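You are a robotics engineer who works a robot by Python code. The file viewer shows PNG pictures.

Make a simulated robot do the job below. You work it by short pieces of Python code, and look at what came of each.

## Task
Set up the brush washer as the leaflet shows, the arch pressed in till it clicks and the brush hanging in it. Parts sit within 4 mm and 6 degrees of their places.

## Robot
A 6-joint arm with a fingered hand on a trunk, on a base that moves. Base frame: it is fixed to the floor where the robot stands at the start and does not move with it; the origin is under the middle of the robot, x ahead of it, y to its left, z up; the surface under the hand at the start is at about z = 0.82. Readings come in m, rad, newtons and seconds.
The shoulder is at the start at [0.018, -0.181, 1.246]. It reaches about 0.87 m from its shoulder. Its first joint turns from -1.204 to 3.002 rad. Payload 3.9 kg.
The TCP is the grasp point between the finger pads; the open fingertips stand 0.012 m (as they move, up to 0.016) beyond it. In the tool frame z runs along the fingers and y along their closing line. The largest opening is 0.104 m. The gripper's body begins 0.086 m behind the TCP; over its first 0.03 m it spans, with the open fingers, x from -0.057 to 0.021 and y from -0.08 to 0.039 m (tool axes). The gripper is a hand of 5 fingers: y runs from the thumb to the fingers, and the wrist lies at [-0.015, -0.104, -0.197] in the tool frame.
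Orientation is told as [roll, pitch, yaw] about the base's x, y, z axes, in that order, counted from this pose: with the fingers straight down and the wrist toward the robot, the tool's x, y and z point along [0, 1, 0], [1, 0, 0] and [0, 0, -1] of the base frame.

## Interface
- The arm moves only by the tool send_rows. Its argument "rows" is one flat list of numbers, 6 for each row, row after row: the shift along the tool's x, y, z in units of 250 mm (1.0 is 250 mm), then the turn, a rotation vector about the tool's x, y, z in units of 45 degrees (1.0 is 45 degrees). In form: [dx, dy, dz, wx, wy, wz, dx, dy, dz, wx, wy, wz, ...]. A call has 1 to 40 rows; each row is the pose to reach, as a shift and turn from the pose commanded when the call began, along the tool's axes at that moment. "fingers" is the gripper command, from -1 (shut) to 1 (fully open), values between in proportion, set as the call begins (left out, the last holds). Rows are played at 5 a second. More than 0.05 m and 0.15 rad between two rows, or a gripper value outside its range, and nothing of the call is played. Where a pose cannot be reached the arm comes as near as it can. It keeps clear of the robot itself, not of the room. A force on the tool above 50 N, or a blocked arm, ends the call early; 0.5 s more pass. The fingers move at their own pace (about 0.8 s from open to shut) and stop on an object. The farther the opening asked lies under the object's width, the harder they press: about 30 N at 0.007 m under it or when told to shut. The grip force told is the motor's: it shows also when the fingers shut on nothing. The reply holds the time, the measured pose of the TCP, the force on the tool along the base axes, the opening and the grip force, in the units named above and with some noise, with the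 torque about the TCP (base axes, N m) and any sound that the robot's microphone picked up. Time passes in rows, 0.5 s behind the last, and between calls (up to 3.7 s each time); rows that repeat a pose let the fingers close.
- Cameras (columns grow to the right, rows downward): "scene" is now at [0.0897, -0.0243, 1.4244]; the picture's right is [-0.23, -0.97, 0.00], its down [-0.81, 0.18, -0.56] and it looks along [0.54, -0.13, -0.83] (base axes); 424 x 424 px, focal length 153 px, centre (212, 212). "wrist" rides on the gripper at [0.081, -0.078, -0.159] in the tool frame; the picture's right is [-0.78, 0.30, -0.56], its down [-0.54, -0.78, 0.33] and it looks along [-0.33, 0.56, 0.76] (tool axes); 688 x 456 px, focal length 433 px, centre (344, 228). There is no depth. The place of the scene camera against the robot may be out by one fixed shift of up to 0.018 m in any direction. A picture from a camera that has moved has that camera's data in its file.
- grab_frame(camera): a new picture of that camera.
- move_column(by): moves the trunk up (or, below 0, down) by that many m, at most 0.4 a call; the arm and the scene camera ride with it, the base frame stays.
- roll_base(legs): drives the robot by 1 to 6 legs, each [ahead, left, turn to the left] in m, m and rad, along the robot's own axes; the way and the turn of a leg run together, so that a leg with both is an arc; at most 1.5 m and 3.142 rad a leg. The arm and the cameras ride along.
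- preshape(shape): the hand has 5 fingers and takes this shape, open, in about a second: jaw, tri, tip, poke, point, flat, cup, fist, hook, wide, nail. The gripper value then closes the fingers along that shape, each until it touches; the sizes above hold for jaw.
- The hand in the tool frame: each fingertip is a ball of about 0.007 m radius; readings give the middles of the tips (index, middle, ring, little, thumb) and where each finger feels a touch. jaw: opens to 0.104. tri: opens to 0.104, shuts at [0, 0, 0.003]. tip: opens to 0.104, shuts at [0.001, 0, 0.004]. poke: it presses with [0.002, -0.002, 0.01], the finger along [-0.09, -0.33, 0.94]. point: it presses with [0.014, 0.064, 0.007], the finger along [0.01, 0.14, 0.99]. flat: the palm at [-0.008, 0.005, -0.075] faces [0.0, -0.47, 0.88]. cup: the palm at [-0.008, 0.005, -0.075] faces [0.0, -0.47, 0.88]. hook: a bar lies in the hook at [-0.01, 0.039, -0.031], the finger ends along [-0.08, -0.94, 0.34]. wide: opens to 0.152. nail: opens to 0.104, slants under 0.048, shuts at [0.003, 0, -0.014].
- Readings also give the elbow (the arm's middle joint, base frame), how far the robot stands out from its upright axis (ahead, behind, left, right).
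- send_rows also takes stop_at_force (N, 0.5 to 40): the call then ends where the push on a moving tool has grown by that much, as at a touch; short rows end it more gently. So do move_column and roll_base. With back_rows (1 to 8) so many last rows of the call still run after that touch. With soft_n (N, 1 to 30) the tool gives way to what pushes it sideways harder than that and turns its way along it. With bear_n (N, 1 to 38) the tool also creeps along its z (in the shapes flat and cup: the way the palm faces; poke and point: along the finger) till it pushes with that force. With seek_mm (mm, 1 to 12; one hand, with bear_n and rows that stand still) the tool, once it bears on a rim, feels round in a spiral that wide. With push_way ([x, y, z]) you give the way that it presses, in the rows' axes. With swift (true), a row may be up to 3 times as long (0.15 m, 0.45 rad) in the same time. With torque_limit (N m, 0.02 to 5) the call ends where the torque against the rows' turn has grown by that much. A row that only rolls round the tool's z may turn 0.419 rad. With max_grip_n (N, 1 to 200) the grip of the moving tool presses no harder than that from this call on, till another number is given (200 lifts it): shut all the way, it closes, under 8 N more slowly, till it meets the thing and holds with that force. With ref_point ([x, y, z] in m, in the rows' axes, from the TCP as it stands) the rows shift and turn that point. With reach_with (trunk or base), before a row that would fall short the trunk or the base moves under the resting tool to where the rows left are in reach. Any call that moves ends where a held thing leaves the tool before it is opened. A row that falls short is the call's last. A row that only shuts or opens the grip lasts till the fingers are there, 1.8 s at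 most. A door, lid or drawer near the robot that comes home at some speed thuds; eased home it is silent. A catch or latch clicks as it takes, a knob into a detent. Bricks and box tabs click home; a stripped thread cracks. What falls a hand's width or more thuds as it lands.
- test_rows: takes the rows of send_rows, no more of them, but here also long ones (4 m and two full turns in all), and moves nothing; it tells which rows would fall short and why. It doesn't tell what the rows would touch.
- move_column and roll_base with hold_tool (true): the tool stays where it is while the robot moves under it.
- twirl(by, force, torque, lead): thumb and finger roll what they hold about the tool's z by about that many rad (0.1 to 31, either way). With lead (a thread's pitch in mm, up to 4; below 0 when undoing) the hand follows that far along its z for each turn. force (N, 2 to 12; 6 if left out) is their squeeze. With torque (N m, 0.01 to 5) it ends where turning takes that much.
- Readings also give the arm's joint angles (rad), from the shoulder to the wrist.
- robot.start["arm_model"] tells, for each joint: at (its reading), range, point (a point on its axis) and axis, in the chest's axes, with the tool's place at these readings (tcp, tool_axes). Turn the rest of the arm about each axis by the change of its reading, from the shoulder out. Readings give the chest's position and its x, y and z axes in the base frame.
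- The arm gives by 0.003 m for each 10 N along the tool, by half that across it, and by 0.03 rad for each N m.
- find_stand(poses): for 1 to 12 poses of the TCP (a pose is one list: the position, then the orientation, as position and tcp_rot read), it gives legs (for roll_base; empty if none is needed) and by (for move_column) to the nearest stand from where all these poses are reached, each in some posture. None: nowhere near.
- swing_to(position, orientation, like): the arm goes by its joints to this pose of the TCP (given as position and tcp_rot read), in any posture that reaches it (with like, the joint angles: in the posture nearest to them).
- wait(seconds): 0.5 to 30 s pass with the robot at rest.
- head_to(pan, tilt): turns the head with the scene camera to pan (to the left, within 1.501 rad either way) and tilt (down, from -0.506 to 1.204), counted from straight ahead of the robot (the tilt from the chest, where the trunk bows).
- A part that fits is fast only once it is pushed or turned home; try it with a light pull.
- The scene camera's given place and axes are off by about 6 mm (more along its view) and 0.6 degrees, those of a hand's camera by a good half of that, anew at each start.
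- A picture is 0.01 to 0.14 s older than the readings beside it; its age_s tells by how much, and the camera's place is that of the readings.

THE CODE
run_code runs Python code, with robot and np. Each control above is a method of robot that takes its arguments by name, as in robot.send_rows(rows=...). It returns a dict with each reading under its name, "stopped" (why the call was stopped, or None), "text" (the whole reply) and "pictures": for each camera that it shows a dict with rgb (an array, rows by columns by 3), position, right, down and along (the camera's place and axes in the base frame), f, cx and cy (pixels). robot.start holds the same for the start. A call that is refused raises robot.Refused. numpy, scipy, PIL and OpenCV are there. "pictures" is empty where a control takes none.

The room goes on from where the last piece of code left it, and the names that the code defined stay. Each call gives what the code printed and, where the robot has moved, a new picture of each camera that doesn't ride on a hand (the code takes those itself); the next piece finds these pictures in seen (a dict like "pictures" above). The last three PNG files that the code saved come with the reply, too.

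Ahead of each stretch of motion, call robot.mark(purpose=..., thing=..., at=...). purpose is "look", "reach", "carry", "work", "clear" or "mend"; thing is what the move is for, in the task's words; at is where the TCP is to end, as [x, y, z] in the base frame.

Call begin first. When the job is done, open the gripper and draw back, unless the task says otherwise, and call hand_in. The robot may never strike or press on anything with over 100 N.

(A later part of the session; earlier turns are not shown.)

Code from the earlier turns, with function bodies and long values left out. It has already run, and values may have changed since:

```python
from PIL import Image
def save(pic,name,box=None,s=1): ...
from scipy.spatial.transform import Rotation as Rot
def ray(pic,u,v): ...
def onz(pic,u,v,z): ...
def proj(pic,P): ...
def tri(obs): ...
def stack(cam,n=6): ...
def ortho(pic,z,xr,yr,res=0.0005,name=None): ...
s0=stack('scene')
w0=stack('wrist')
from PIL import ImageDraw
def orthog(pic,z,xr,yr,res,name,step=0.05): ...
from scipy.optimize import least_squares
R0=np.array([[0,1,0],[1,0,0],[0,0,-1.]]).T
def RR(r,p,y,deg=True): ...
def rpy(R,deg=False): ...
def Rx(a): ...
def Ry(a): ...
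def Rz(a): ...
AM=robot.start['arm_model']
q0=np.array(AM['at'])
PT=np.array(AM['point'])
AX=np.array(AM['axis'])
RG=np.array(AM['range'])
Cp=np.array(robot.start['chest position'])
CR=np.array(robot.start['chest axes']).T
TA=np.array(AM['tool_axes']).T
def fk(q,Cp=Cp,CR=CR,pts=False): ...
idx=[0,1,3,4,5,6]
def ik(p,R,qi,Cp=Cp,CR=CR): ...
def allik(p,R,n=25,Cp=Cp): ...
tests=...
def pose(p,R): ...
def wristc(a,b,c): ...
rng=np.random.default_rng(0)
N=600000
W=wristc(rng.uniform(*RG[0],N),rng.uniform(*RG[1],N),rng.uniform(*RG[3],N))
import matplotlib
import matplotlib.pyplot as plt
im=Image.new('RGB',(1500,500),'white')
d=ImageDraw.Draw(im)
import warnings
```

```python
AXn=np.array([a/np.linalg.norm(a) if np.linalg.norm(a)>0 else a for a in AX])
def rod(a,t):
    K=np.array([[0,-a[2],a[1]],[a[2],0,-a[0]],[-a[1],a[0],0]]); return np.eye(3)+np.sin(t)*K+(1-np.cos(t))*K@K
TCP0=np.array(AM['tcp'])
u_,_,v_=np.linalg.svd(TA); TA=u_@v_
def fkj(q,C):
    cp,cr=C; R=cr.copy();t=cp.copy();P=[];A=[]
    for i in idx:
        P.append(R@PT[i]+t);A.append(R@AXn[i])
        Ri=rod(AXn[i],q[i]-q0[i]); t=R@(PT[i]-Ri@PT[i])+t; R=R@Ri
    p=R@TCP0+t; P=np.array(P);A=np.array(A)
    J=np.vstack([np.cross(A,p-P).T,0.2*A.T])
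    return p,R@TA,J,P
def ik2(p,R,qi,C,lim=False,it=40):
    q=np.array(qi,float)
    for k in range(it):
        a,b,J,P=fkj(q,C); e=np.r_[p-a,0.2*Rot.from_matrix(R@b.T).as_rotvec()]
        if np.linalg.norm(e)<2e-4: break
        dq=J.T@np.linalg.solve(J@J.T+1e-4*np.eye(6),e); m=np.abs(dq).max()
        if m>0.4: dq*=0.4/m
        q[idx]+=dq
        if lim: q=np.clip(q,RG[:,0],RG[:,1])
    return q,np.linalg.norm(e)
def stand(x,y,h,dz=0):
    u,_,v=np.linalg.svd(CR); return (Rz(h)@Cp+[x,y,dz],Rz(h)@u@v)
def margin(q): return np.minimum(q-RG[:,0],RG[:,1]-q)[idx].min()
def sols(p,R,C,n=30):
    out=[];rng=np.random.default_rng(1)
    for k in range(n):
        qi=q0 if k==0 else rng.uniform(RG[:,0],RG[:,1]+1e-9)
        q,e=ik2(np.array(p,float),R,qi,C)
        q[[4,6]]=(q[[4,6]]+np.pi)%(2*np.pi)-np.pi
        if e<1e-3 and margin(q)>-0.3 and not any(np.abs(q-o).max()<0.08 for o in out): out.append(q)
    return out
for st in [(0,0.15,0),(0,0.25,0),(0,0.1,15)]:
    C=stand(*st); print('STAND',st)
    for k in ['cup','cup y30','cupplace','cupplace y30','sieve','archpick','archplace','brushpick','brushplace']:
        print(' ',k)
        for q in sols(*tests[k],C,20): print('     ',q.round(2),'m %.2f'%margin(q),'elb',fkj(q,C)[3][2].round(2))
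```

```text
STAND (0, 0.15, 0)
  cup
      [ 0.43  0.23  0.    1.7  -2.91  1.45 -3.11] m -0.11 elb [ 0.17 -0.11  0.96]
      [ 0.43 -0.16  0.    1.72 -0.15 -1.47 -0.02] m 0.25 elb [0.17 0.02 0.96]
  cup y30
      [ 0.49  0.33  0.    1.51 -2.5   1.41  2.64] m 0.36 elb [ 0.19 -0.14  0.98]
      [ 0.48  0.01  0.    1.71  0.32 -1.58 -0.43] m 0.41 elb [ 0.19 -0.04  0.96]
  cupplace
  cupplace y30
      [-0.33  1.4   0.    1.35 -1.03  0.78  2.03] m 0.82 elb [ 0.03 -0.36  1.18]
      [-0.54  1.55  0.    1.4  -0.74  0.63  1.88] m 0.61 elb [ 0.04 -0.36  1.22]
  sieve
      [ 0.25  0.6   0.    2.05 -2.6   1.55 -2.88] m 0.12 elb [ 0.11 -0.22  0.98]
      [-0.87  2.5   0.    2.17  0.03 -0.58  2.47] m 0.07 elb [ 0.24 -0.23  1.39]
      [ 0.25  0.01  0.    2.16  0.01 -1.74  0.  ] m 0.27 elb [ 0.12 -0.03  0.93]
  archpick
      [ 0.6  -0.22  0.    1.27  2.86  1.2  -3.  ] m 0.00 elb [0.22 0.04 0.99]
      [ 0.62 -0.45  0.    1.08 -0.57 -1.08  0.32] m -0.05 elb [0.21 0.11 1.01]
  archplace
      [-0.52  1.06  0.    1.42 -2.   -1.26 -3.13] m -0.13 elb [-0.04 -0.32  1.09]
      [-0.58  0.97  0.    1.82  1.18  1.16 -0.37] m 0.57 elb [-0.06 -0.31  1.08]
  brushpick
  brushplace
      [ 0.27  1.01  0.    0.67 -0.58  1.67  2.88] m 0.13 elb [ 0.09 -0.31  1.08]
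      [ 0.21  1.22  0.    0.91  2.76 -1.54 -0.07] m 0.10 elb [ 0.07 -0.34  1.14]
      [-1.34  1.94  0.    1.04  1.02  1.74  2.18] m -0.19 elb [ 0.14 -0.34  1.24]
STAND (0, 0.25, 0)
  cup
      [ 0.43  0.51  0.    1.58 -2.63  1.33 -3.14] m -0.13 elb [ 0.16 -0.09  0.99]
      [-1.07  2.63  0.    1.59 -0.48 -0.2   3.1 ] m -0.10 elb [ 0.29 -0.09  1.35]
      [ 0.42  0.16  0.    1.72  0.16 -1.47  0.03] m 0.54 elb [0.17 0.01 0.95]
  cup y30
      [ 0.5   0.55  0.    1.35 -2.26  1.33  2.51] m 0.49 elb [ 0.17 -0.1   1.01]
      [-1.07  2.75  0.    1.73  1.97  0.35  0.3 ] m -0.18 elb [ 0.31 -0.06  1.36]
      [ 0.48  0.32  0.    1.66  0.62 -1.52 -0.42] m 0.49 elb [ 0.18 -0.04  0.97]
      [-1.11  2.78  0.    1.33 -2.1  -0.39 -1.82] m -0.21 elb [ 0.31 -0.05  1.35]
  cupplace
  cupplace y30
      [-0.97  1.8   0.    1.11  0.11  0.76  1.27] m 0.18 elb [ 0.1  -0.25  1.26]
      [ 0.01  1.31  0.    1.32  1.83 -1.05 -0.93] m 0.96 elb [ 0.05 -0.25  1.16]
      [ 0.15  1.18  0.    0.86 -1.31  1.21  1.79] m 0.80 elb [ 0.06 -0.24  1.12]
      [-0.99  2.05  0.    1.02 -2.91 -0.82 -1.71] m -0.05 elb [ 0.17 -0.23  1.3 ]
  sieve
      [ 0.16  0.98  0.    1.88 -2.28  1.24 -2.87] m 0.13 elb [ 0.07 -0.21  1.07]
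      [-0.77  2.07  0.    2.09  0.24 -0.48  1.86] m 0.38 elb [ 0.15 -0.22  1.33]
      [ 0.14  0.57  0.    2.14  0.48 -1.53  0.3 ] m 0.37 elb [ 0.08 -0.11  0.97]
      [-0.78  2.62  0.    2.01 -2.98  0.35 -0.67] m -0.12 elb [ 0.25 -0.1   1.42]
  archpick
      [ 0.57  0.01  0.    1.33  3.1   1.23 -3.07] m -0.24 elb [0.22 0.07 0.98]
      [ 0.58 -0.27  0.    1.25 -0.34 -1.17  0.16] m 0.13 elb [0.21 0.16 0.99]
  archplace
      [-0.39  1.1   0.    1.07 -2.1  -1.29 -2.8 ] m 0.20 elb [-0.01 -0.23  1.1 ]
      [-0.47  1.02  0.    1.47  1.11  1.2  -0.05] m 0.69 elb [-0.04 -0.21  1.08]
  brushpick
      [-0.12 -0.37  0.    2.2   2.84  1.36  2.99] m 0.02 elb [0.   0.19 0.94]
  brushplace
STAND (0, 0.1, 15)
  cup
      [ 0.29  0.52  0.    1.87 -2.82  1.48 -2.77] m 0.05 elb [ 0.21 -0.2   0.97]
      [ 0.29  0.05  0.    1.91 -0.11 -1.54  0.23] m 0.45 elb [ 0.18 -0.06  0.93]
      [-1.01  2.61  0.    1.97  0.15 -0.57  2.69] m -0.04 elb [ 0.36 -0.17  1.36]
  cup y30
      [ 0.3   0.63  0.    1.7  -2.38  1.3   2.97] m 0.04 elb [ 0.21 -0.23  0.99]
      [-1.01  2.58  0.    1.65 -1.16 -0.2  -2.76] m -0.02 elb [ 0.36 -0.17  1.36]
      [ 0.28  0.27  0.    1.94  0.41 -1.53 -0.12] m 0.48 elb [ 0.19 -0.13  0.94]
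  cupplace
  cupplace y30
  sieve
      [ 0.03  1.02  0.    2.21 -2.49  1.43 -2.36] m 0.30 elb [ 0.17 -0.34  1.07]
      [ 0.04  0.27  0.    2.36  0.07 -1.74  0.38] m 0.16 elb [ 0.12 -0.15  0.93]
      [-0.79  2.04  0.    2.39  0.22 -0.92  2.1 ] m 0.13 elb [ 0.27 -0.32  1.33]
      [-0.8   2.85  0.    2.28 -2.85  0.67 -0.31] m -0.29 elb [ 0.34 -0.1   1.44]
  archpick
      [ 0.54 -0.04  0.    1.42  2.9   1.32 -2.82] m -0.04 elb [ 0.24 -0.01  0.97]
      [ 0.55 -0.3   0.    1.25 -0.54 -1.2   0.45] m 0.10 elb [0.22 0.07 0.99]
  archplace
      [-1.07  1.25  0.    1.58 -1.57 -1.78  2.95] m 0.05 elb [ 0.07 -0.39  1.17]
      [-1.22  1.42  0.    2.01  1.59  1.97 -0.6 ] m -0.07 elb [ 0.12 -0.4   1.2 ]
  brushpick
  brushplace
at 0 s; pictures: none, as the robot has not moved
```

```python
qB=np.array([0.2,0.4,0,1.9,0.3,-1.45,0.1])
def chain(poses,C,qi,n=4):
    q=np.array(qi);ms=[];qs=[];prev=None
    for p,R in poses:
        p=np.array(p,float)
        if prev is None: steps=[(p,R)]
        else:
            rv=Rot.from_matrix(R@prev[1].T).as_rotvec()
            steps=[(prev[0]+(p-prev[0])*t,Rot.from_rotvec(rv*t).as_matrix()@prev[1]) for t in np.linspace(0,1,n+1)[1:]]
        for a,b in steps:
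            q,e=ik2(a,b,q,C,it=25)
            ms.append(margin(q) if e<1e-3 else -1-e)
            if ms[-1]<-0.3: return ms[-1],qs
        qs.append(q.copy()); prev=(p,R)
    return min(ms),qs
res=[]
for x in (-0.12,-0.06,0):
  for y in (0.1,0.15,0.2,0.25):
    for dz in (-0.1,0,0.1):
      for yw in (-15,0,15,30):
        C=stand(x,y,0,dz)
        m,qs=chain([([0.552,-0.03,0.89],RR(0,0,yw)),([0.552,-0.03,1.0],RR(0,0,yw)),([0.40,-0.34,1.0],RR(0,0,yw)),([0.40,-0.34,0.90],RR(0,0,yw)),
                    ([0.44,-0.34,1.07],RR(0,0,yw)),([0.455,-0.08,1.07],RR(0,0,yw+10)),([0.455,-0.08,0.93],RR(0,0,yw+10))],C,qB,2)
        res.append((m,x,y,dz,yw,qs))
res.sort(key=lambda t:-t[0])
for r_ in res[:25]: print(np.round(r_[:5],2), 'min|J6| %.2f'%min(abs(q[5]) for q in r_[5]))
for q in res[0][5]: print(q.round(2))
```

```text
[ 0.47  0.    0.25  0.1  30.  ] min|J6| 1.05
[ 0.41 -0.12  0.25  0.1   0.  ] min|J6| 0.90
[ 0.4  -0.06  0.25  0.1  15.  ] min|J6| 1.06
[  0.4   -0.12   0.25   0.1  -15.  ] min|J6| 0.88
[ 0.39  0.    0.2   0.1  30.  ] min|J6| 0.71
[ 0.38 -0.06  0.25  0.1   0.  ] min|J6| 0.91
[ 0.37 -0.06  0.25  0.1  30.  ] min|J6| 1.19
[ 0.35 -0.12  0.2   0.1   0.  ] min|J6| 0.91
[  0.35  -0.12   0.2    0.1  -15.  ] min|J6| 0.90
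[ 0.34 -0.12  0.2   0.1  15.  ] min|J6| 0.95
[  0.32  -0.06   0.25   0.1  -15.  ] min|J6| 0.87
[ 0.3  -0.12  0.15  0.1   0.  ] min|J6| 0.91
[ 0.3  -0.12  0.15  0.1  15.  ] min|J6| 0.95
[ 0.3  -0.06  0.2   0.1  15.  ] min|J6| 1.00
[ 0.3  -0.12  0.2   0.1  30.  ] min|J6| 0.99
[ 0.28 -0.06  0.2   0.1  30.  ] min|J6| 1.18
[ 0.28 -0.06  0.2   0.1   0.  ] min|J6| 0.90
[ 0.26 -0.12  0.15  0.1  30.  ] min|J6| 0.99
[ 0.26 -0.12  0.1   0.1  15.  ] min|J6| 0.92
[  0.25  -0.06   0.2    0.1  -15.  ] min|J6| 0.91
[  0.25  -0.12   0.15   0.1  -15.  ] min|J6| 0.90
[ 0.23 -0.12  0.1   0.1  30.  ] min|J6| 0.97
[ 0.22 -0.06  0.15  0.1   0.  ] min|J6| 0.93
[  0.21  -0.06   0.15   0.1  -15.  ] min|J6| 0.98
[ 0.21 -0.06  0.15  0.1  15.  ] min|J6| 0.98
[ 0.41  0.26  0.    1.44  0.59 -1.27 -0.57]
[ 0.49  0.32  0.    1.67  0.62 -1.54 -0.41]
[ 0.01  1.31  0.    1.32  1.83 -1.05 -0.93]
[ 0.2   1.01  0.    1.07  1.57 -1.12 -1.11]
[ 0.38  1.2   0.    1.27  1.58 -1.34 -0.81]
[ 0.25  0.89  0.    2.04  1.21 -1.43 -0.26]
[ 0.12  0.64  0.    1.82  1.   -1.3  -0.54]
at 0 s; pictures: none, as the robot has not moved
```

```python
res=[]
for x in (-0.12,-0.06,0):
  for y in (0.15,0.2,0.25,0.3):
    for dz in (0,0.1):
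      for yw in (-30,-15,0,15,45,60):
        C=stand(x,y,0,dz)
        qi=q0.copy()
        if yw>20: qi[6]=2.5
        m,qs=chain([([0.552,-0.03,1.0],RR(0,0,yw)),([0.552,-0.03,0.89],RR(0,0,yw)),([0.40,-0.34,1.0],RR(0,0,yw)),([0.40,-0.34,0.90],RR(0,0,yw)),
                    ([0.44,-0.34,1.07],RR(0,0,yw)),([0.455,-0.08,1.07],RR(0,0,yw+10)),([0.455,-0.08,0.93],RR(0,0,yw+10))],C,qi,2)
        res.append((m,x,y,dz,yw,qs))
res.sort(key=lambda t:-t[0])
for r_ in res[:10]: print(np.round(r_[:5],2), r_[5][0].round(2), 'min|J6| %.2f'%min(abs(q[5]) for q in r_[5]))
print()
for name,(p,R),sts in [('archpick',tests['archpick'],[(0,0.25,0,0.1),(0,0.35,0,0.1),(0,0.45,0,0.1),(0,0.45,0,0)]),
   ('archplace',tests['archplace'],[(0,0.25,0,0.1),(-0.06,0.1,0,0),(-0.1,0,0,0),(-0.1,0,0,-0.1),(-0.1,-0.1,0,-0.1)]),
   ('brushpick',tests['brushpick'],[(0,0.45,0,0.1),(-0.06,0.4,0,0.1),(0,0.25,25,0.1)]),
   ('brushplace',tests['brushplace'],[(0,0,0,0),(0,-0.1,0,0),(0,-0.2,0,0)]),
   ('brushplace-45',tests['brushplace-45'],[(-0.1,0,0,0),(-0.1,-0.1,0,0),(-0.1,0.1,0,0)])]:
    for st in sts:
        C=stand(*st); print(name,st)
        for q in sols(p,R,C,20):
            if margin(q)>0: print('     ',q.round(2),'m %.2f'%margin(q),'elb',fkj(q,C)[3][2].round(2))
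```

```text
[ 0.45  0.    0.2   0.1  45.  ] [ 0.57  0.45  0.    1.32 -2.25  1.46  2.29] min|J6| 1.22
[ 0.39  0.    0.15  0.1  45.  ] [ 0.56  0.34  0.    1.39 -2.36  1.48  2.36] min|J6| 1.18
[ 0.34 -0.06  0.15  0.1  45.  ] [ 0.75  0.28  0.    1.08 -2.42  1.41  2.24] min|J6| 1.13
[ 0.25  0.    0.2   0.1  60.  ] [ 0.65  0.43  0.    1.17 -2.19  1.56  2.  ] min|J6| 1.34
[ 0.25  0.    0.15  0.1  60.  ] [ 0.63  0.33  0.    1.25 -2.27  1.57  2.08] min|J6| 1.34
[ 0.24  0.    0.2   0.   45.  ] [ 0.72  0.48  0.    1.42 -2.23  1.66  2.43] min|J6| 1.33
[ 0.22 -0.06  0.15  0.1  60.  ] [ 0.84  0.27  0.    0.9  -2.35  1.48  1.94] min|J6| 1.21
[ 0.21 -0.06  0.2   0.1  45.  ] [ 0.77  0.37  0.    1.   -2.33  1.4   2.17] min|J6| 1.14
[ 0.2   0.    0.25  0.   45.  ] [ 0.73  0.58  0.    1.33 -2.14  1.63  2.35] min|J6| 1.42
[ 0.19 -0.12  0.15  0.   45.  ] [ 1.09  0.24  0.    0.79 -2.5   1.46  2.22] min|J6| 1.22

archpick (0, 0.25, 0, 0.1)
      [ 0.57 -0.23  0.    0.93 -0.36 -0.85  0.27] m 0.18 elb [0.21 0.14 1.08]
archpick (0, 0.35, 0, 0.1)
      [ 0.56 -0.04  0.    1.   -0.11 -0.89  0.12] m 0.36 elb [0.21 0.18 1.07]
archpick (0, 0.45, 0, 0.1)
      [ 0.61  0.36  0.    0.8  -2.68  0.78  2.88] m 0.12 elb [0.21 0.15 1.1 ]
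      [ 0.6   0.15  0.    0.94  0.14 -0.87 -0.02] m 0.55 elb [0.22 0.22 1.09]
archpick (0, 0.45, 0, 0)
      [ 0.6   0.18  0.    1.27  0.14 -1.19  0.02] m 0.58 elb [0.22 0.21 0.99]
archplace (0, 0.25, 0, 0.1)
      [-0.01  0.83  0.    0.58 -2.56 -1.43 -2.58] m 0.30 elb [ 0.04 -0.18  1.12]
      [-0.06  0.66  0.    0.87  0.55  1.3   0.3 ] m 0.70 elb [ 0.03 -0.13  1.08]
archplace (-0.06, 0.1, 0, 0)
      [-0.31  0.7   0.    1.81  0.98  0.85 -0.4 ] m 0.70 elb [-0.1  -0.29  1.  ]
archplace (-0.1, 0, 0, 0)
      [-0.15  0.31  0.    1.84  0.64  0.61 -0.41] m 0.67 elb [-0.11 -0.28  0.93]
      [-0.13  0.6   0.    1.56 -2.39 -0.82  2.95] m 0.05 elb [-0.09 -0.37  0.97]
archplace (-0.1, 0, 0, -0.1)
      [-0.19  0.68  0.    2.21  1.51  0.6  -1.07] m 0.31 elb [-0.11 -0.39  0.89]
      [-0.13  0.76  0.    1.8  -2.01 -0.7   2.65] m 0.35 elb [-0.09 -0.41  0.9 ]
archplace (-0.1, -0.1, 0, -0.1)
      [-0.12  0.13  0.    2.29  1.27  0.22 -1.26] m 0.22 elb [-0.1  -0.33  0.82]
      [-0.08  0.39  0.    1.93 -2.25 -0.5   2.53] m 0.48 elb [-0.08 -0.41  0.84]
      [-0.09 -0.05  0.    2.2   0.54  0.17 -0.65] m 0.31 elb [-0.09 -0.27  0.81]
brushpick (0, 0.45, 0, 0.1)
      [-0.14  0.52  0.    1.85 -2.78  1.01 -2.9 ] m 0.08 elb [-0.    0.1   1.06]
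      [-0.15  0.06  0.    1.93 -0.   -1.11  0.1 ] m 0.46 elb [-0.01  0.25  1.01]
brushpick (-0.06, 0.4, 0, 0.1)
      [ 0.04 -0.12  0.    1.74 -0.15 -1.1   0.06] m 0.29 elb [-0.01  0.26  1.02]
brushpick (0, 0.25, 25, 0.1)
      [-0.29 -0.27  0.    1.98 -0.53 -1.05  0.46] m 0.13 elb [-0.01  0.14  1.03]
brushplace (0, 0, 0, 0)
      [-0.37  1.19  0.    1.56 -0.09  0.99  2.65] m 0.35 elb [-0.   -0.49  1.12]
      [-0.73  1.55  0.    1.69  0.48  1.02  2.21] m 0.42 elb [ 0.04 -0.51  1.22]
      [-0.83  1.9   0.    1.42 -2.33 -1.27 -0.85] m 0.33 elb [ 0.12 -0.49  1.29]
brushplace (0, -0.1, 0, 0)
      [-0.3   0.99  0.    1.8  -0.41  0.75  2.84] m 0.16 elb [-0.01 -0.56  1.06]
      [-0.79  1.67  0.    2.04  0.82  0.79  1.84] m 0.36 elb [ 0.06 -0.61  1.24]
      [-0.87  2.04  0.    1.69 -2.09 -1.13 -1.13] m 0.28 elb [ 0.15 -0.58  1.31]
brushplace (0, -0.2, 0, 0)
      [-0.2   1.06  0.    2.25  2.25 -0.36  0.37] m 0.26 elb [ 0.01 -0.67  1.08]
      [-0.97  2.24  0.    2.29  1.55  1.1   1.27] m 0.18 elb [ 0.21 -0.64  1.33]
      [-1.03  2.35  0.    1.87 -1.68 -1.22 -1.46] m 0.13 elb [ 0.24 -0.62  1.33]
brushplace-45 (-0.1, 0, 0, 0)
      [-0.33  1.24  0.    1.77 -1.77 -0.3  -1.76] m 0.74 elb [-0.09 -0.49  1.13]
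      [-0.4   1.44  0.    2.15  2.27  0.54  0.59] m 0.37 elb [-0.07 -0.51  1.19]
      [-0.81  2.02  0.    2.15  2.19  1.11  1.06] m 0.34 elb [ 0.05 -0.48  1.32]
      [-0.89  1.89  0.    1.77 -1.29 -0.97 -1.71] m 0.26 elb [ 0.02 -0.5   1.28]
brushplace-45 (-0.1, -0.1, 0, 0)
      [-0.15  0.37  0.    2.2   0.16 -0.42  1.79] m 0.31 elb [-0.11 -0.4   0.94]
      [-1.07  2.25  0.    1.99 -0.92 -1.35 -1.87] m 0.08 elb [ 0.12 -0.54  1.31]
brushplace-45 (-0.1, 0.1, 0, 0)
      [-0.61  1.62  0.    1.5  -1.85 -0.67 -1.27] m 0.55 elb [-0.05 -0.41  1.24]
at 0 s; pictures: none, as the robot has not moved
```

```python
orthog(s0,0.0,(-0.3,1.0),(-0.9,1.3),0.002,'floor.png',step=0.1)
C=stand(-0.02,0.25,0,0.1)
qt,e=ik2(np.array([0.53,-0.03,1.04]),RR(0,0,25),qB,C); print(qt,e)
for t in np.linspace(0,1,11):
    p,R,J,P=fkj(q0+(qt-q0)*t,C); print(p.round(3),rpy(R,True).round(0),P[2].round(2),P[4].round(2))
```

```text
[ 0.5223  0.3219  0.      1.758   0.5777 -1.6226 -0.2819] 7.552962037328108e-06
[0.363 0.006 1.166] [-0. -0.  0.] [ 0.1  -0.21  1.19] [ 0.26 -0.01  1.36]
[0.373 0.104 1.219] [31. -4.  3.] [ 0.11 -0.2   1.18] [ 0.26 -0.02  1.37]
[0.369 0.163 1.317] [66. -3.  3.] [ 0.12 -0.18  1.16] [ 0.27 -0.03  1.38]
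[0.37  0.155 1.432] [102.   3.   6.] [ 0.13 -0.17  1.15] [ 0.28 -0.04  1.38]
[0.392 0.082 1.522] [140.   8.  15.] [ 0.14 -0.15  1.14] [ 0.3  -0.06  1.38]
[ 0.44 -0.03  1.55] [179.   8.  27.] [ 0.14 -0.13  1.12] [ 0.32 -0.08  1.37]
[ 0.505 -0.135  1.5  ] [-143.    1.   37.] [ 0.15 -0.12  1.11] [ 0.34 -0.09  1.35]
[ 0.564 -0.193  1.387] [-106.  -10.   40.] [ 0.16 -0.1   1.1 ] [ 0.37 -0.1   1.33]
[ 0.594 -0.185  1.246] [-68. -16.  34.] [ 0.16 -0.08  1.09] [ 0.39 -0.11  1.3 ]
[ 0.583 -0.121  1.121] [-31. -12.  26.] [ 0.17 -0.06  1.09] [ 0.42 -0.1   1.27]
[ 0.53 -0.03  1.04] [-0.  0. 25.] [ 0.17 -0.04  1.08] [ 0.44 -0.09  1.24]
at 0 s; pictures: floor.png
```

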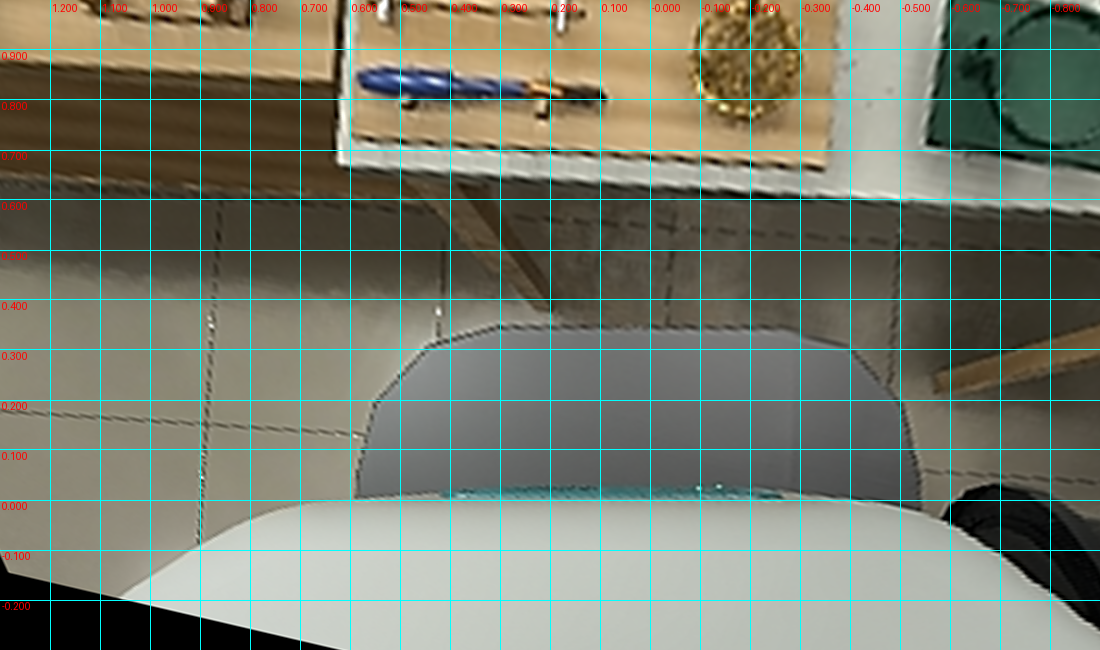

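```python
def search(poses,qi,xs,ys,hs,dzs,n=2,top=6):
    res=[]
    for x in xs:
      for y in ys:
        for h in hs:
          for dz in dzs:
            m,qs=chain(poses,stand(x,y,h,dz),qi,n)
            res.append((m,x,y,h,dz,qs))
    res.sort(key=lambda t:-t[0])
    for r_ in res[:top]:
        print('  ',np.round(r_[:5],2),[q.round(2) for q in r_[5]][-1:], 'elb',fkj(r_[5][-1],stand(*r_[1:5]))[3][2].round(2) if r_[5] else '')
    return res
qA=np.array([0.3,0.8,0,1.7,-2.5,1.2,-2.8])
print('arch');_=search([([0.62,0.135,0.92],RR(0,0,-4)),([0.62,0.135,0.84],RR(0,0,-4))],qA,(0,0.05),(0.3,0.4,0.5,0.6),(-10,0,10,20,30),(-0.1,0,0.1))
print('brush');_=search([([0.40,0.2,0.92],RR(0,0,-4)),([0.40,0.2,0.845],RR(0,0,-4))],qA,(0,-0.06),(0.3,0.4,0.5,0.6),(0,10,20,30),(-0.1,0,0.1))
for yw in (-15,0,15):
    print('cup',yw);_=search([([0.552,-0.03,1.0],RR(0,0,yw)),([0.552,-0.03,0.89],RR(0,0,yw))],qA,(0,0.05),(0.1,0.2,0.3,0.4),(0,10,20),(0,0.1),top=3)
```

```text
arch
   [ 0.55  0.05  0.4  20.   -0.1 ] [array([ 0.03,  1.29,  0.  ,  1.77, -2.24,  1.11, -2.45])] elb [ 0.27 -0.05  1.05]
   [ 0.46  0.    0.3  30.   -0.1 ] [array([ 0.14,  1.17,  0.  ,  1.75, -2.4 ,  1.29, -2.35])] elb [ 0.3  -0.09  1.02]
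   [ 0.42  0.05  0.4  20.    0.  ] [array([-0.01,  1.03,  0.  ,  1.64, -2.45,  1.01, -2.57])] elb [ 0.25 -0.02  1.07]
   [ 0.37  0.    0.4  30.    0.1 ] [array([-0.08,  0.96,  0.  ,  1.27, -2.44,  0.7 , -2.63])] elb [0.25 0.02 1.15]
   [ 0.34  0.05  0.4  30.    0.1 ] [array([-0.29,  1.07,  0.  ,  1.48, -2.52,  0.68, -2.34])] elb [ 0.28 -0.01  1.19]
   [ 0.29  0.    0.4  20.   -0.1 ] [array([ 0.28,  1.04,  0.  ,  1.58, -2.36,  1.24, -2.7 ])] elb [ 0.24 -0.01  0.99]
brush
   [ 0.42 -0.06  0.5  10.    0.  ] [array([-0.19,  1.13,  0.  ,  1.9 , -2.44,  0.96, -2.47])] elb [0.04 0.03 1.1 ]
   [ 0.34  0.    0.5   0.   -0.1 ] [array([ 0.02,  1.16,  0.  ,  2.14, -2.29,  1.24, -2.52])] elb [0.05 0.01 1.01]
   [0.32 0.   0.5  0.   0.  ] [array([-0.12,  0.91,  0.  ,  2.01, -2.51,  1.1 , -2.68])] elb [0.02 0.06 1.04]
   [ 0.27 -0.06  0.5  10.    0.1 ] [array([-0.17,  0.82,  0.  ,  1.67, -2.59,  0.83, -2.71])] elb [0.02 0.08 1.12]
   [ 0.25 -0.06  0.4  10.   -0.1 ] [array([ 0.17,  0.85,  0.  ,  2.17, -2.55,  1.57, -2.5 ])] elb [ 0.09 -0.01  0.93]
   [ 0.22 -0.06  0.4  20.    0.  ] [array([-0.26,  1.12,  0.  ,  2.11, -2.64,  1.16, -2.12])] elb [ 0.11 -0.05  1.1 ]
cup -15
   [ 0.43  0.05  0.3  10.    0.  ] [array([ 0.01,  1.12,  0.  ,  1.83, -2.43,  1.15, -2.4 ])] elb [ 0.18 -0.16  1.1 ]
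   [ 0.35  0.    0.3  20.    0.1 ] [array([-0.15,  1.08,  0.  ,  1.54, -2.51,  0.87, -2.35])] elb [ 0.18 -0.14  1.18]
   [ 0.34  0.    0.3  10.    0.  ] [array([ 0.21,  0.92,  0.  ,  1.65, -2.52,  1.24, -2.62])] elb [ 0.16 -0.12  1.05]
cup 0
   [ 0.47  0.    0.2  20.    0.  ] [array([ 0.01,  1.11,  0.  ,  1.81, -2.39,  1.11, -2.5 ])] elb [ 0.21 -0.23  1.1 ]
   [ 0.3  0.   0.2 20.   0.1] [array([-0.03,  0.87,  0.  ,  1.64, -2.56,  0.97, -2.65])] elb [ 0.18 -0.2   1.13]
   [ 0.29  0.05  0.2  10.    0.  ] [array([ 0.13,  0.82,  0.  ,  1.92, -2.53,  1.31, -2.71])] elb [ 0.19 -0.21  1.02]
cup 15
   [ 0.3   0.05  0.1  20.    0.  ] [array([ 0.04,  0.88,  0.  ,  2.01, -2.48,  1.27, -2.7 ])] elb [ 0.25 -0.29  1.03]
   [ 0.15  0.    0.2  20.    0.  ] [array([-0.04,  1.17,  0.  ,  1.73, -2.15,  0.93, -2.85])] elb [ 0.2  -0.24  1.11]
   [ 0.14  0.05  0.1  20.    0.1 ] [array([-0.05,  0.68,  0.  ,  1.83, -2.63,  1.06, -2.86])] elb [ 0.21 -0.26  1.09]
at 0 s; pictures: none, as the robot has not moved
```

```python
LOG=[];ST={}
def upd(r,show=True):
    ST['r']=r; LOG.append(r)
    if show: print({k:r[k] for k in ('t','stopped','position','tcp_rot','wrist_force','ft_torque','grip_width','grasp_force','joint angles','robot x, y, heading') if k in r})
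    return r
def curpose(r=None):
    r=r or ST['r']; return np.array(r['position']),RR(*r['tcp_rot'],deg=False)
def curC(r=None):
    r=r or ST['r']; u,_,v=np.linalg.svd(np.array(r['chest axes']).T); return (np.array(r['chest position']),u@v)
V={'w0':w0,'s0':s0}; TP={'w0':curpose(robot.start)}
def snap(n,scene=True):
    V['w'+n]=stack('wrist',4); TP['w'+n]=curpose()
    if scene: V['s'+n]=stack('scene',6)
robot.mark(purpose='reach',thing='cup',at=[0.552,-0.03,0.89])
upd(robot.move_column(by=0.1)); snap('1')
r=upd(robot.roll_base(legs=[[0.0,0.25,0.0]])); print(r['text']); snap('2')
save(V['w1'],'w1.png',s=2); save(V['w2'],'w2.png',s=2)
```

```text
{'t': 1.8, 'stopped': None, 'position': [0.3833, -0.2479, 1.165], 'tcp_rot': [0.004, 0.0, 0.001], 'wrist_force': [0.4, -0.1, 0.9], 'ft_torque': [0.0, -0.01, 0.01], 'grip_width': 0.1038, 'grasp_force': 0.1, 'joint angles': [0.442, 0.951, 0.0, 2.267, -2.189, 1.782, -2.578], 'robot x, y, heading': [0.0, -0.001, -0.0]}
{'t': 4.3, 'stopped': None, 'position': [0.3827, 0.0089, 1.1647], 'tcp_rot': [0.001, 0.001, 0.003], 'wrist_force': [0.0, -0.6, -0.3], 'ft_torque': [0.03, 0.0, -0.02], 'grip_width': 0.1038, 'grasp_force': 0.1, 'joint angles': [0.447, 0.951, 0.0, 2.269, -2.185, 1.785, -2.576], 'robot x, y, heading': [-0.0036, 0.255, 0.001]}
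t: 4.3
position: [0.3827, 0.0089, 1.1647]
tcp_rot: [0.001, 0.001, 0.003]
wrist_force: [0.0, -0.6, -0.3]
ft_torque: [0.03, 0.0, -0.02]
grip_width: 0.1038
grasp_force: 0.1
shape: jaw
fingertips: [[0.0056, 0.058, 0.0037], [-0.0102, 0.0584, 0.004], [-0.0282, 0.059, 0.0003], [-0.0426, 0.0574, -0.019], [-0.001, -0.0593, 0.0021]]
joint angles: [0.447, 0.951, 0.0, 2.269, -2.185, 1.785, -2.576]
elbow: [0.121, -0.1971, 1.1849]
trunk travel left (down, up): [-0.449, 0.008]
robot x, y, heading: [-0.0036, 0.255, 0.001]
stands out: [0.458, 0.284, 0.284, 0.535]
chest position: [-0.0303, 0.2497, 1.3447]
chest axes: [[1.0, 0.0029, -0.0008], [-0.0029, 1.0, 0.0026], [0.0008, -0.0026, 1.0]]
head pan, tilt: [-0.227, 0.944]
at 4 s; pictures: scene, w1.png, w2.png
```

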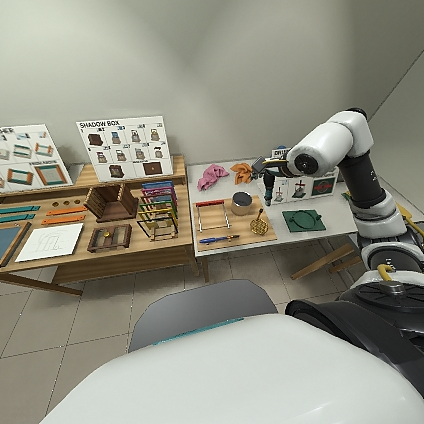

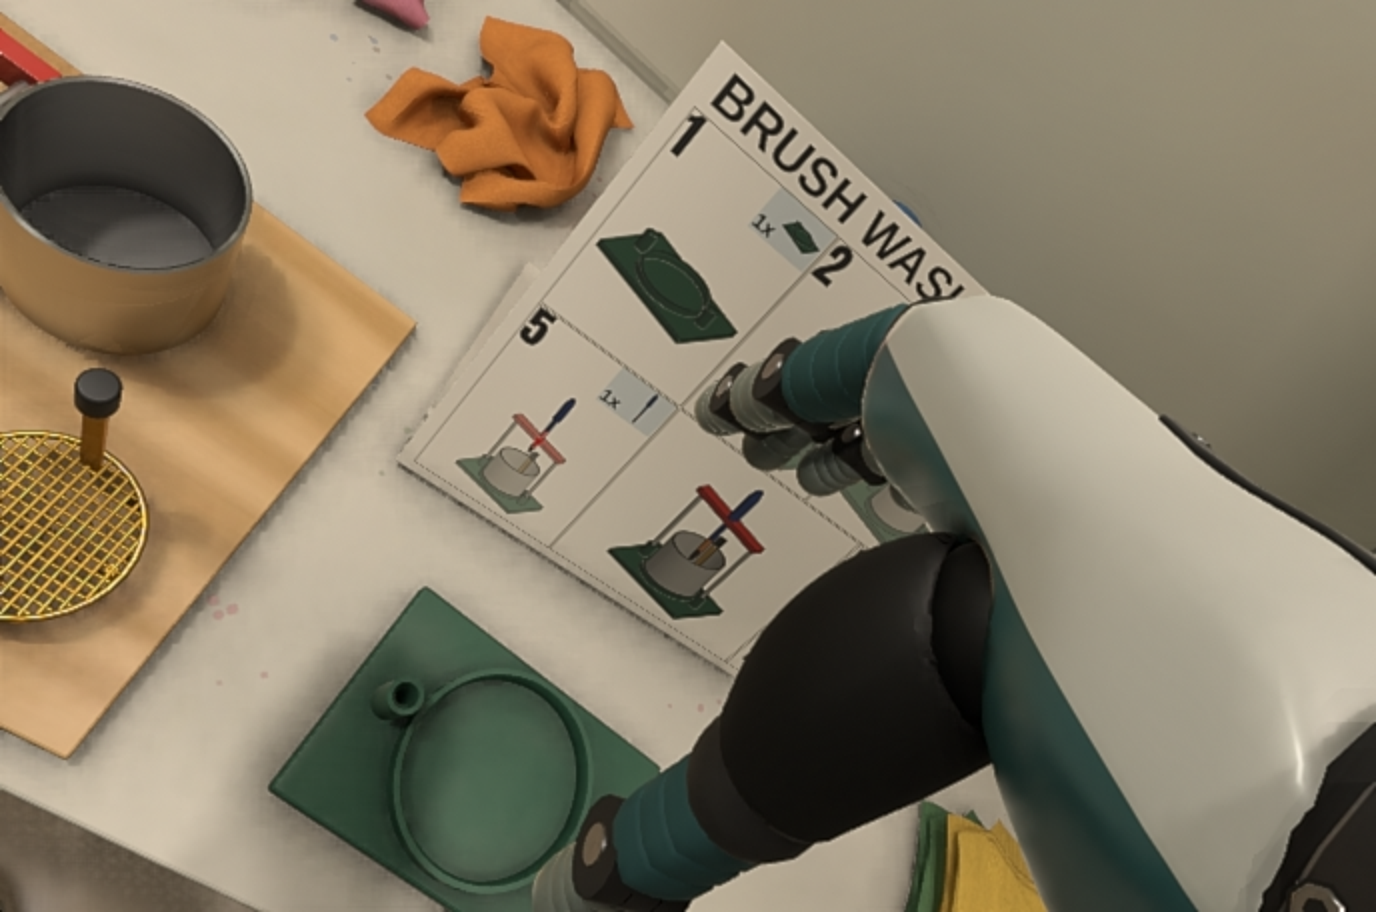

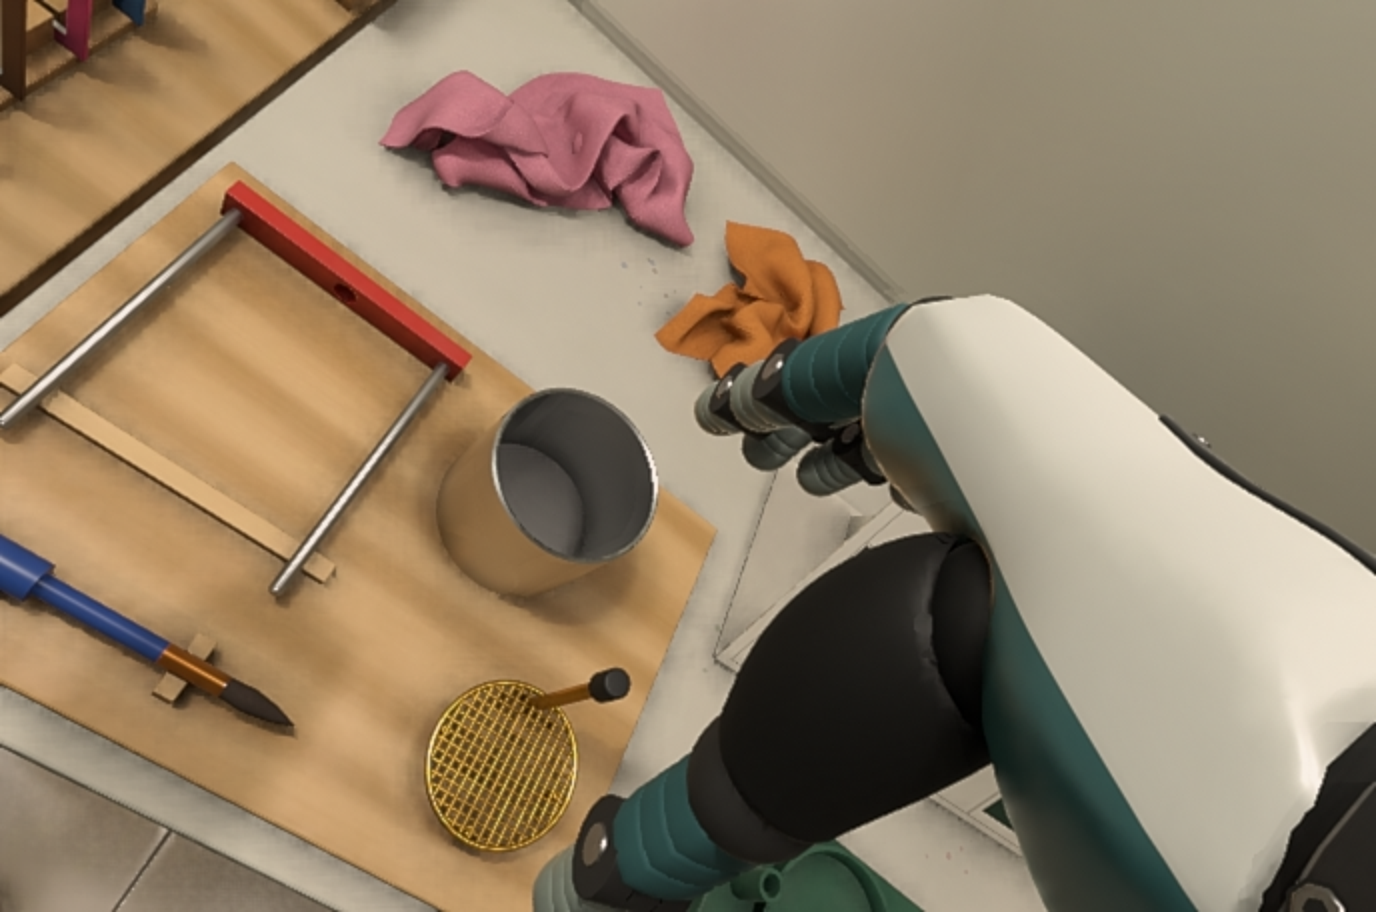

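```python
w1,w2=V['w1'],V['w2']
def T(name,*obs):
    P,res=tri([(V[k],u/2,v/2) for k,u,v in obs]); print(name,P,res); return P
T('matFR',('w0',471,245),('w1',415,324),('w2',717,529))
T('matNR',('w0',72,739),('w1',66,757))
T('knobtop',('w0',110,260),('w1',98,386),('w2',614,683))
T('stemfoot',('w0',100,386),('w1',92,467),('w2',539,703))
T('sockL',('w0',476,666),('w1',404,696),('w2',770,886))
T('baseFL',('w0',490,545),('w1',426,587))
T('baseNL',('w0',314,778),('w1',270,789))
T('leafBL',('w0',454,400),('w1',398,460),('w2',714,656))
def fitcircle(obs,init,fixz=None):
    def f(x):
        out=[]
        for k,pts in obs:
            for u,v in pts:
                P=onz(V[k],u/2,v/2,x[2] if fixz is None else fixz); out.append(np.hypot(*(P[:2]-x[:2]))-x[3])
        return np.array(out)
    s=least_squares(f,init); return s.x,np.abs(s.fun).max()
print('cuprim',fitcircle([('w1',[(98,75),(252,200),(158,271),(200,107),(40,230),(20,88)]),('w2',[(492,460),(566,388),(659,483),(584,563),(520,525),(628,413)]),('w0',[(295,65),(185,141),(60,104),(272,0)])],[0.55,-0.03,0.91,0.05]))
print('sieve',fitcircle([('w1',[(148,517),(20,622),(30,431),(110,587)]),('w2',[(426,767),(503,680),(578,762),(498,852)]),('w0',[(168,457),(10,571),(10,339),(110,541)])],[0.42,-0.08,0.84,0.04]))
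save(V['s2'],'a.png',(255,140,345,240),12)
im=Image.fromarray(w1['rgb'].astype(np.uint8)).resize((688*6,456*6),Image.BICUBIC).rotate(40,Image.BICUBIC,center=(1800,1500)).crop((1300,1050,2400,1950)); im.save('b.png')
save(w2,'c.png',(0,70,300,380),4)
```

```text
matFR [ 0.628  -0.1698  0.8262] [array([-0.1,  0.4]), array([-0.3,  0.2]), array([ 0.3, -0.4])]
matNR [ 0.3327 -0.1509  0.8131] [array([-0.4, -0.1]), array([0.3, 0. ])]
knobtop [ 0.4455 -0.084   0.9408] [array([-0.4,  1.4]), array([-1.3,  0.6]), array([ 1. , -1.5])]
stemfoot [ 0.4452 -0.0855  0.8474] [array([ 0.8, -0.4]), array([-0.2, -0.3]), array([-0.4,  0.5])]
sockL [ 0.4121 -0.2675  0.8582] [array([-0.8,  1.4]), array([-0.3,  0.2]), array([ 0.7, -1.3])]
baseFL [ 0.4828 -0.2583  0.8177] [array([-0., -0.]), array([-0.,  0.])]
baseNL [ 0.3548 -0.2393  0.8032] [array([0.1, 0.4]), array([-0.1, -0.3])]
leafBL [ 0.5445 -0.2065  0.8148] [array([-0.2,  0.2]), array([-0.5,  0.6]), array([ 0.5, -0.8])]
cuprim (array([ 0.55  , -0.0288,  0.9192,  0.0518]), np.float64(0.0035054645486895103))
sieve (array([ 0.4093, -0.0813,  0.8476,  0.0447]), np.float64(0.0012530080643449182))
at 4 s; pictures: a.png, b.png, c.png
```

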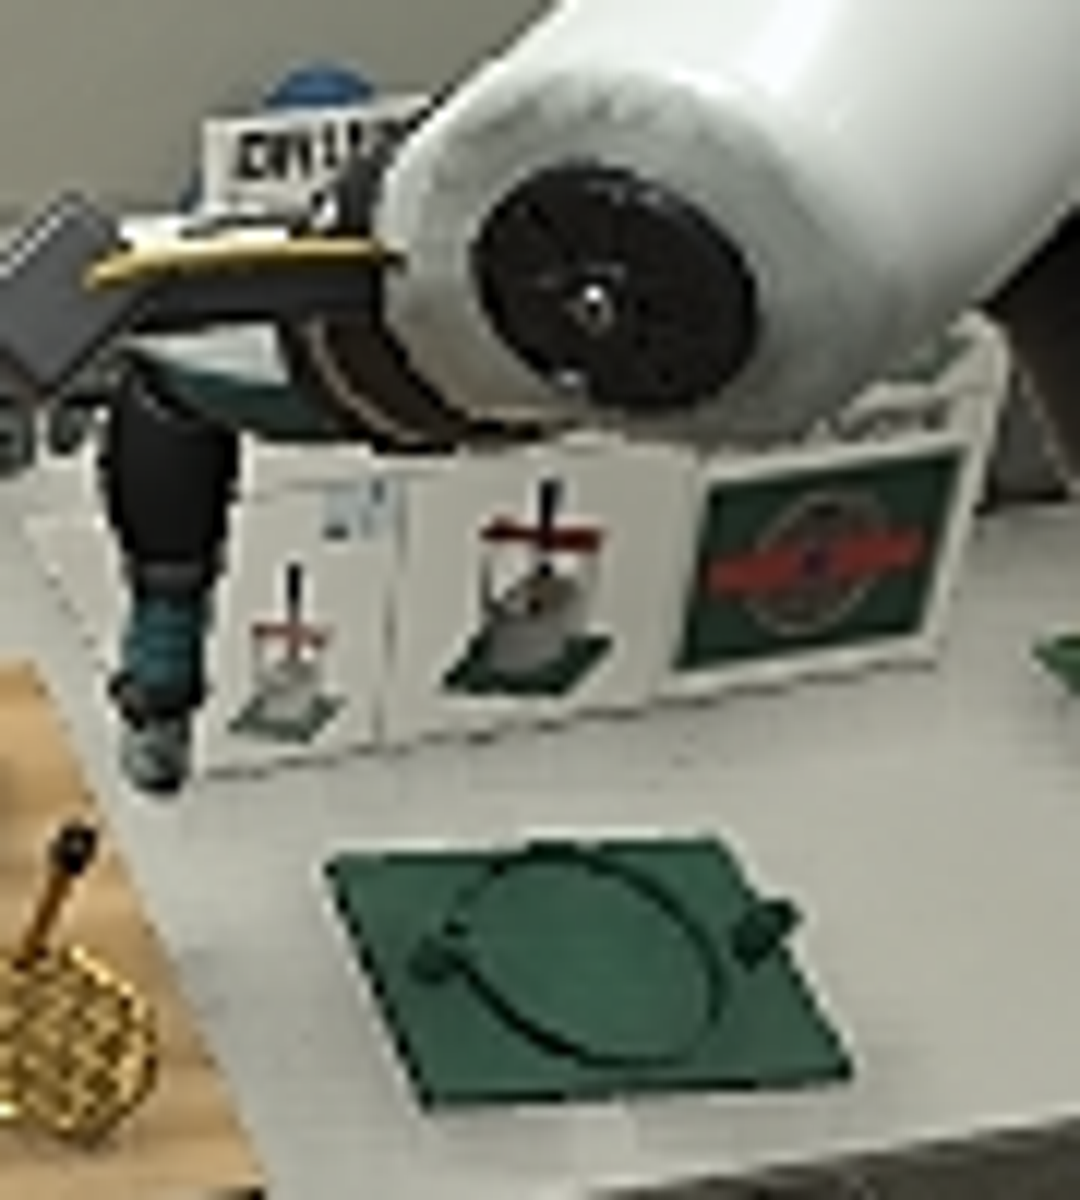

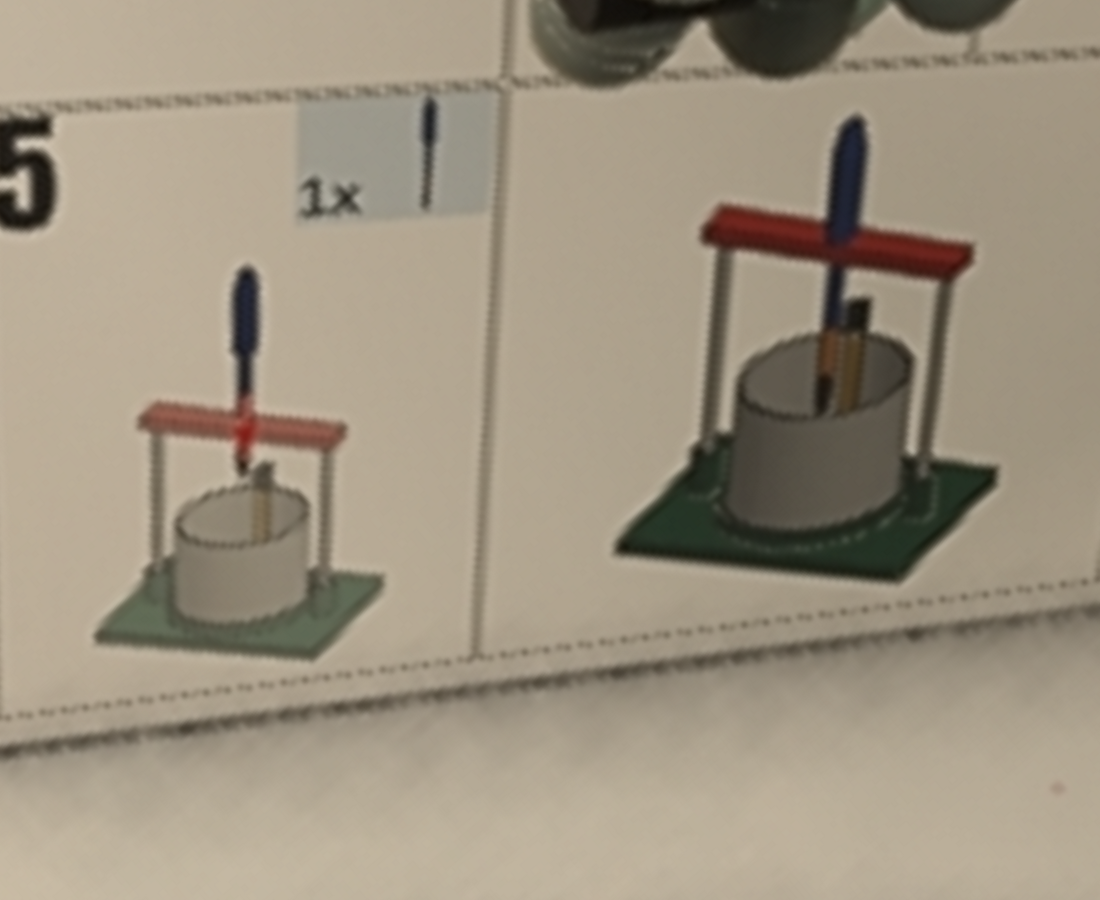

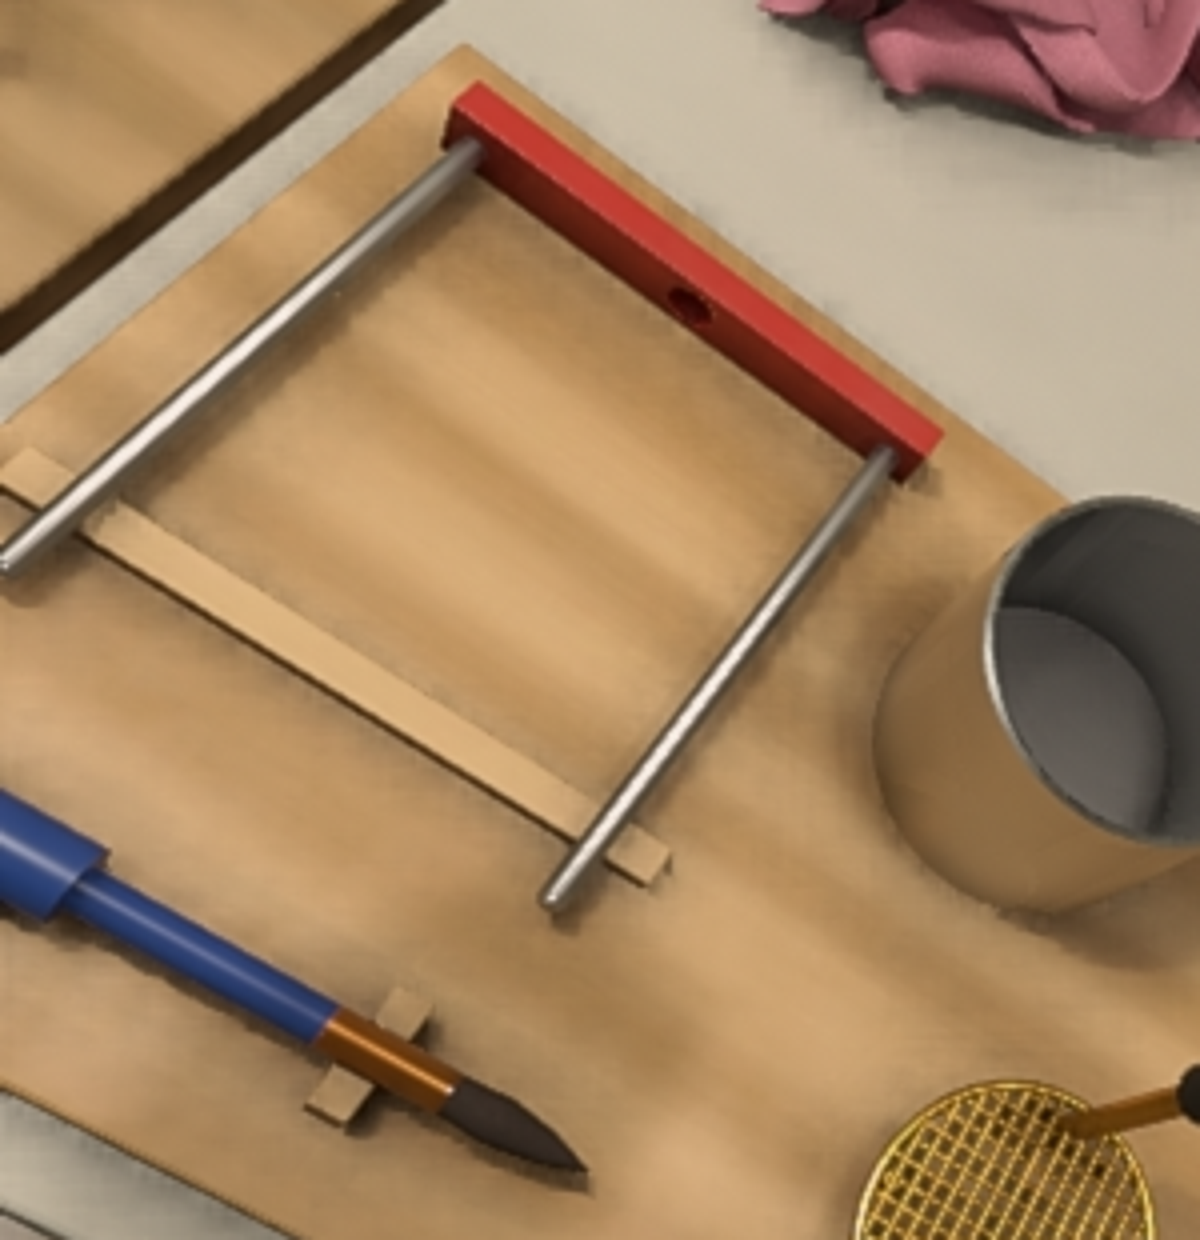

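```python
from scipy.optimize import minimize
C=curC(); qn=np.array(ST['r']['joint angles'])
print('fk check',fkj(qn,C)[0],ST['r']['position'])
pg=np.array([0.535,-0.01,1.05]); Rg=RR(0,0,25)
qg,e=ik2(pg,Rg,qB,C); print(qg,e)
def segdev(qa,qb,n=12):
    pa=fkj(qa,C)[0];pb=fkj(qb,C)[0];dv=[];lo=[];pts=[]
    for t in np.linspace(0,1,n):
        p,R,J,P=fkj(qa+(qb-qa)*t,C); s=np.clip((p-pa)@(pb-pa)/((pb-pa)@(pb-pa)+1e-9),0,1)
        dv.append(np.linalg.norm(p-pa-s*(pb-pa))); lo.append(min(pa[2],pb[2])-p[2]); pts.append((p,R,P))
    return max(dv),max(lo),pts
def cost(x):
    qm=np.zeros(7);qm[idx]=x;c=0
    for a,b in((qn,qm),(qm,qg)):
        dv,lo,pts=segdev(a,b)
        c+=50*max(0,dv-0.13)+50*max(0,lo-0.02)+0.15*np.linalg.norm(b-a)
        ps=np.array([p for p,_,_ in pts]); c+=np.linalg.norm(np.diff(ps,axis=0),axis=1).sum()
        for p,R,P in pts:
            c+=10*max(0,1.04-p[2])+10*max(0,p[0]-0.66)+10*max(0,0.2-np.linalg.norm(p-[0.62,-0.21,1.03]))+10*max(0,1.02-P[2][2])+10*max(0,1.08-P[4][2])+10*max(0,0.25-P[4][0])
    c+=10*max(0,0.3-margin(qm))+10*max(0,0.35-abs(qm[5]))+10*max(0,0.15-qm[1])
    return c
best=[]
for init in ([0.2,0.5,1.8,-1.5,0.4,1.2],[0.2,0.5,1.8,0.5,-0.4,-0.3],[0.2,0.6,1.9,-2.0,0.4,-2.0],[0.1,0.5,1.8,-0.5,0.4,0.3]):
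    s=minimize(cost,init,method='Nelder-Mead',options=dict(maxfev=700)); best.append((s.fun,s.x)); print(s.fun,s.x)
```

```text
fk check [0.3815 0.0116 1.1671] [0.3827, 0.0089, 1.1647]
[ 0.4907  0.2871  0.      1.8044  0.5439 -1.6649 -0.2608] 6.934788904723327e-06
2.0428954564131407 [-0.0247  0.1843  2.0372 -0.4726  0.5222  1.8121]
9.51826243684861 [ 0.4072  1.1289  2.2133  0.3107 -0.2519  0.1106]
2.3484014041770473 [ 0.382   0.15    1.6323 -0.6225  0.3732  2.6107]
2.6085101854331962 [-0.0602  0.1426  2.2061 -1.0009  0.3501  0.801 ]
at 4 s; pictures: none, as the robot has not moved
```

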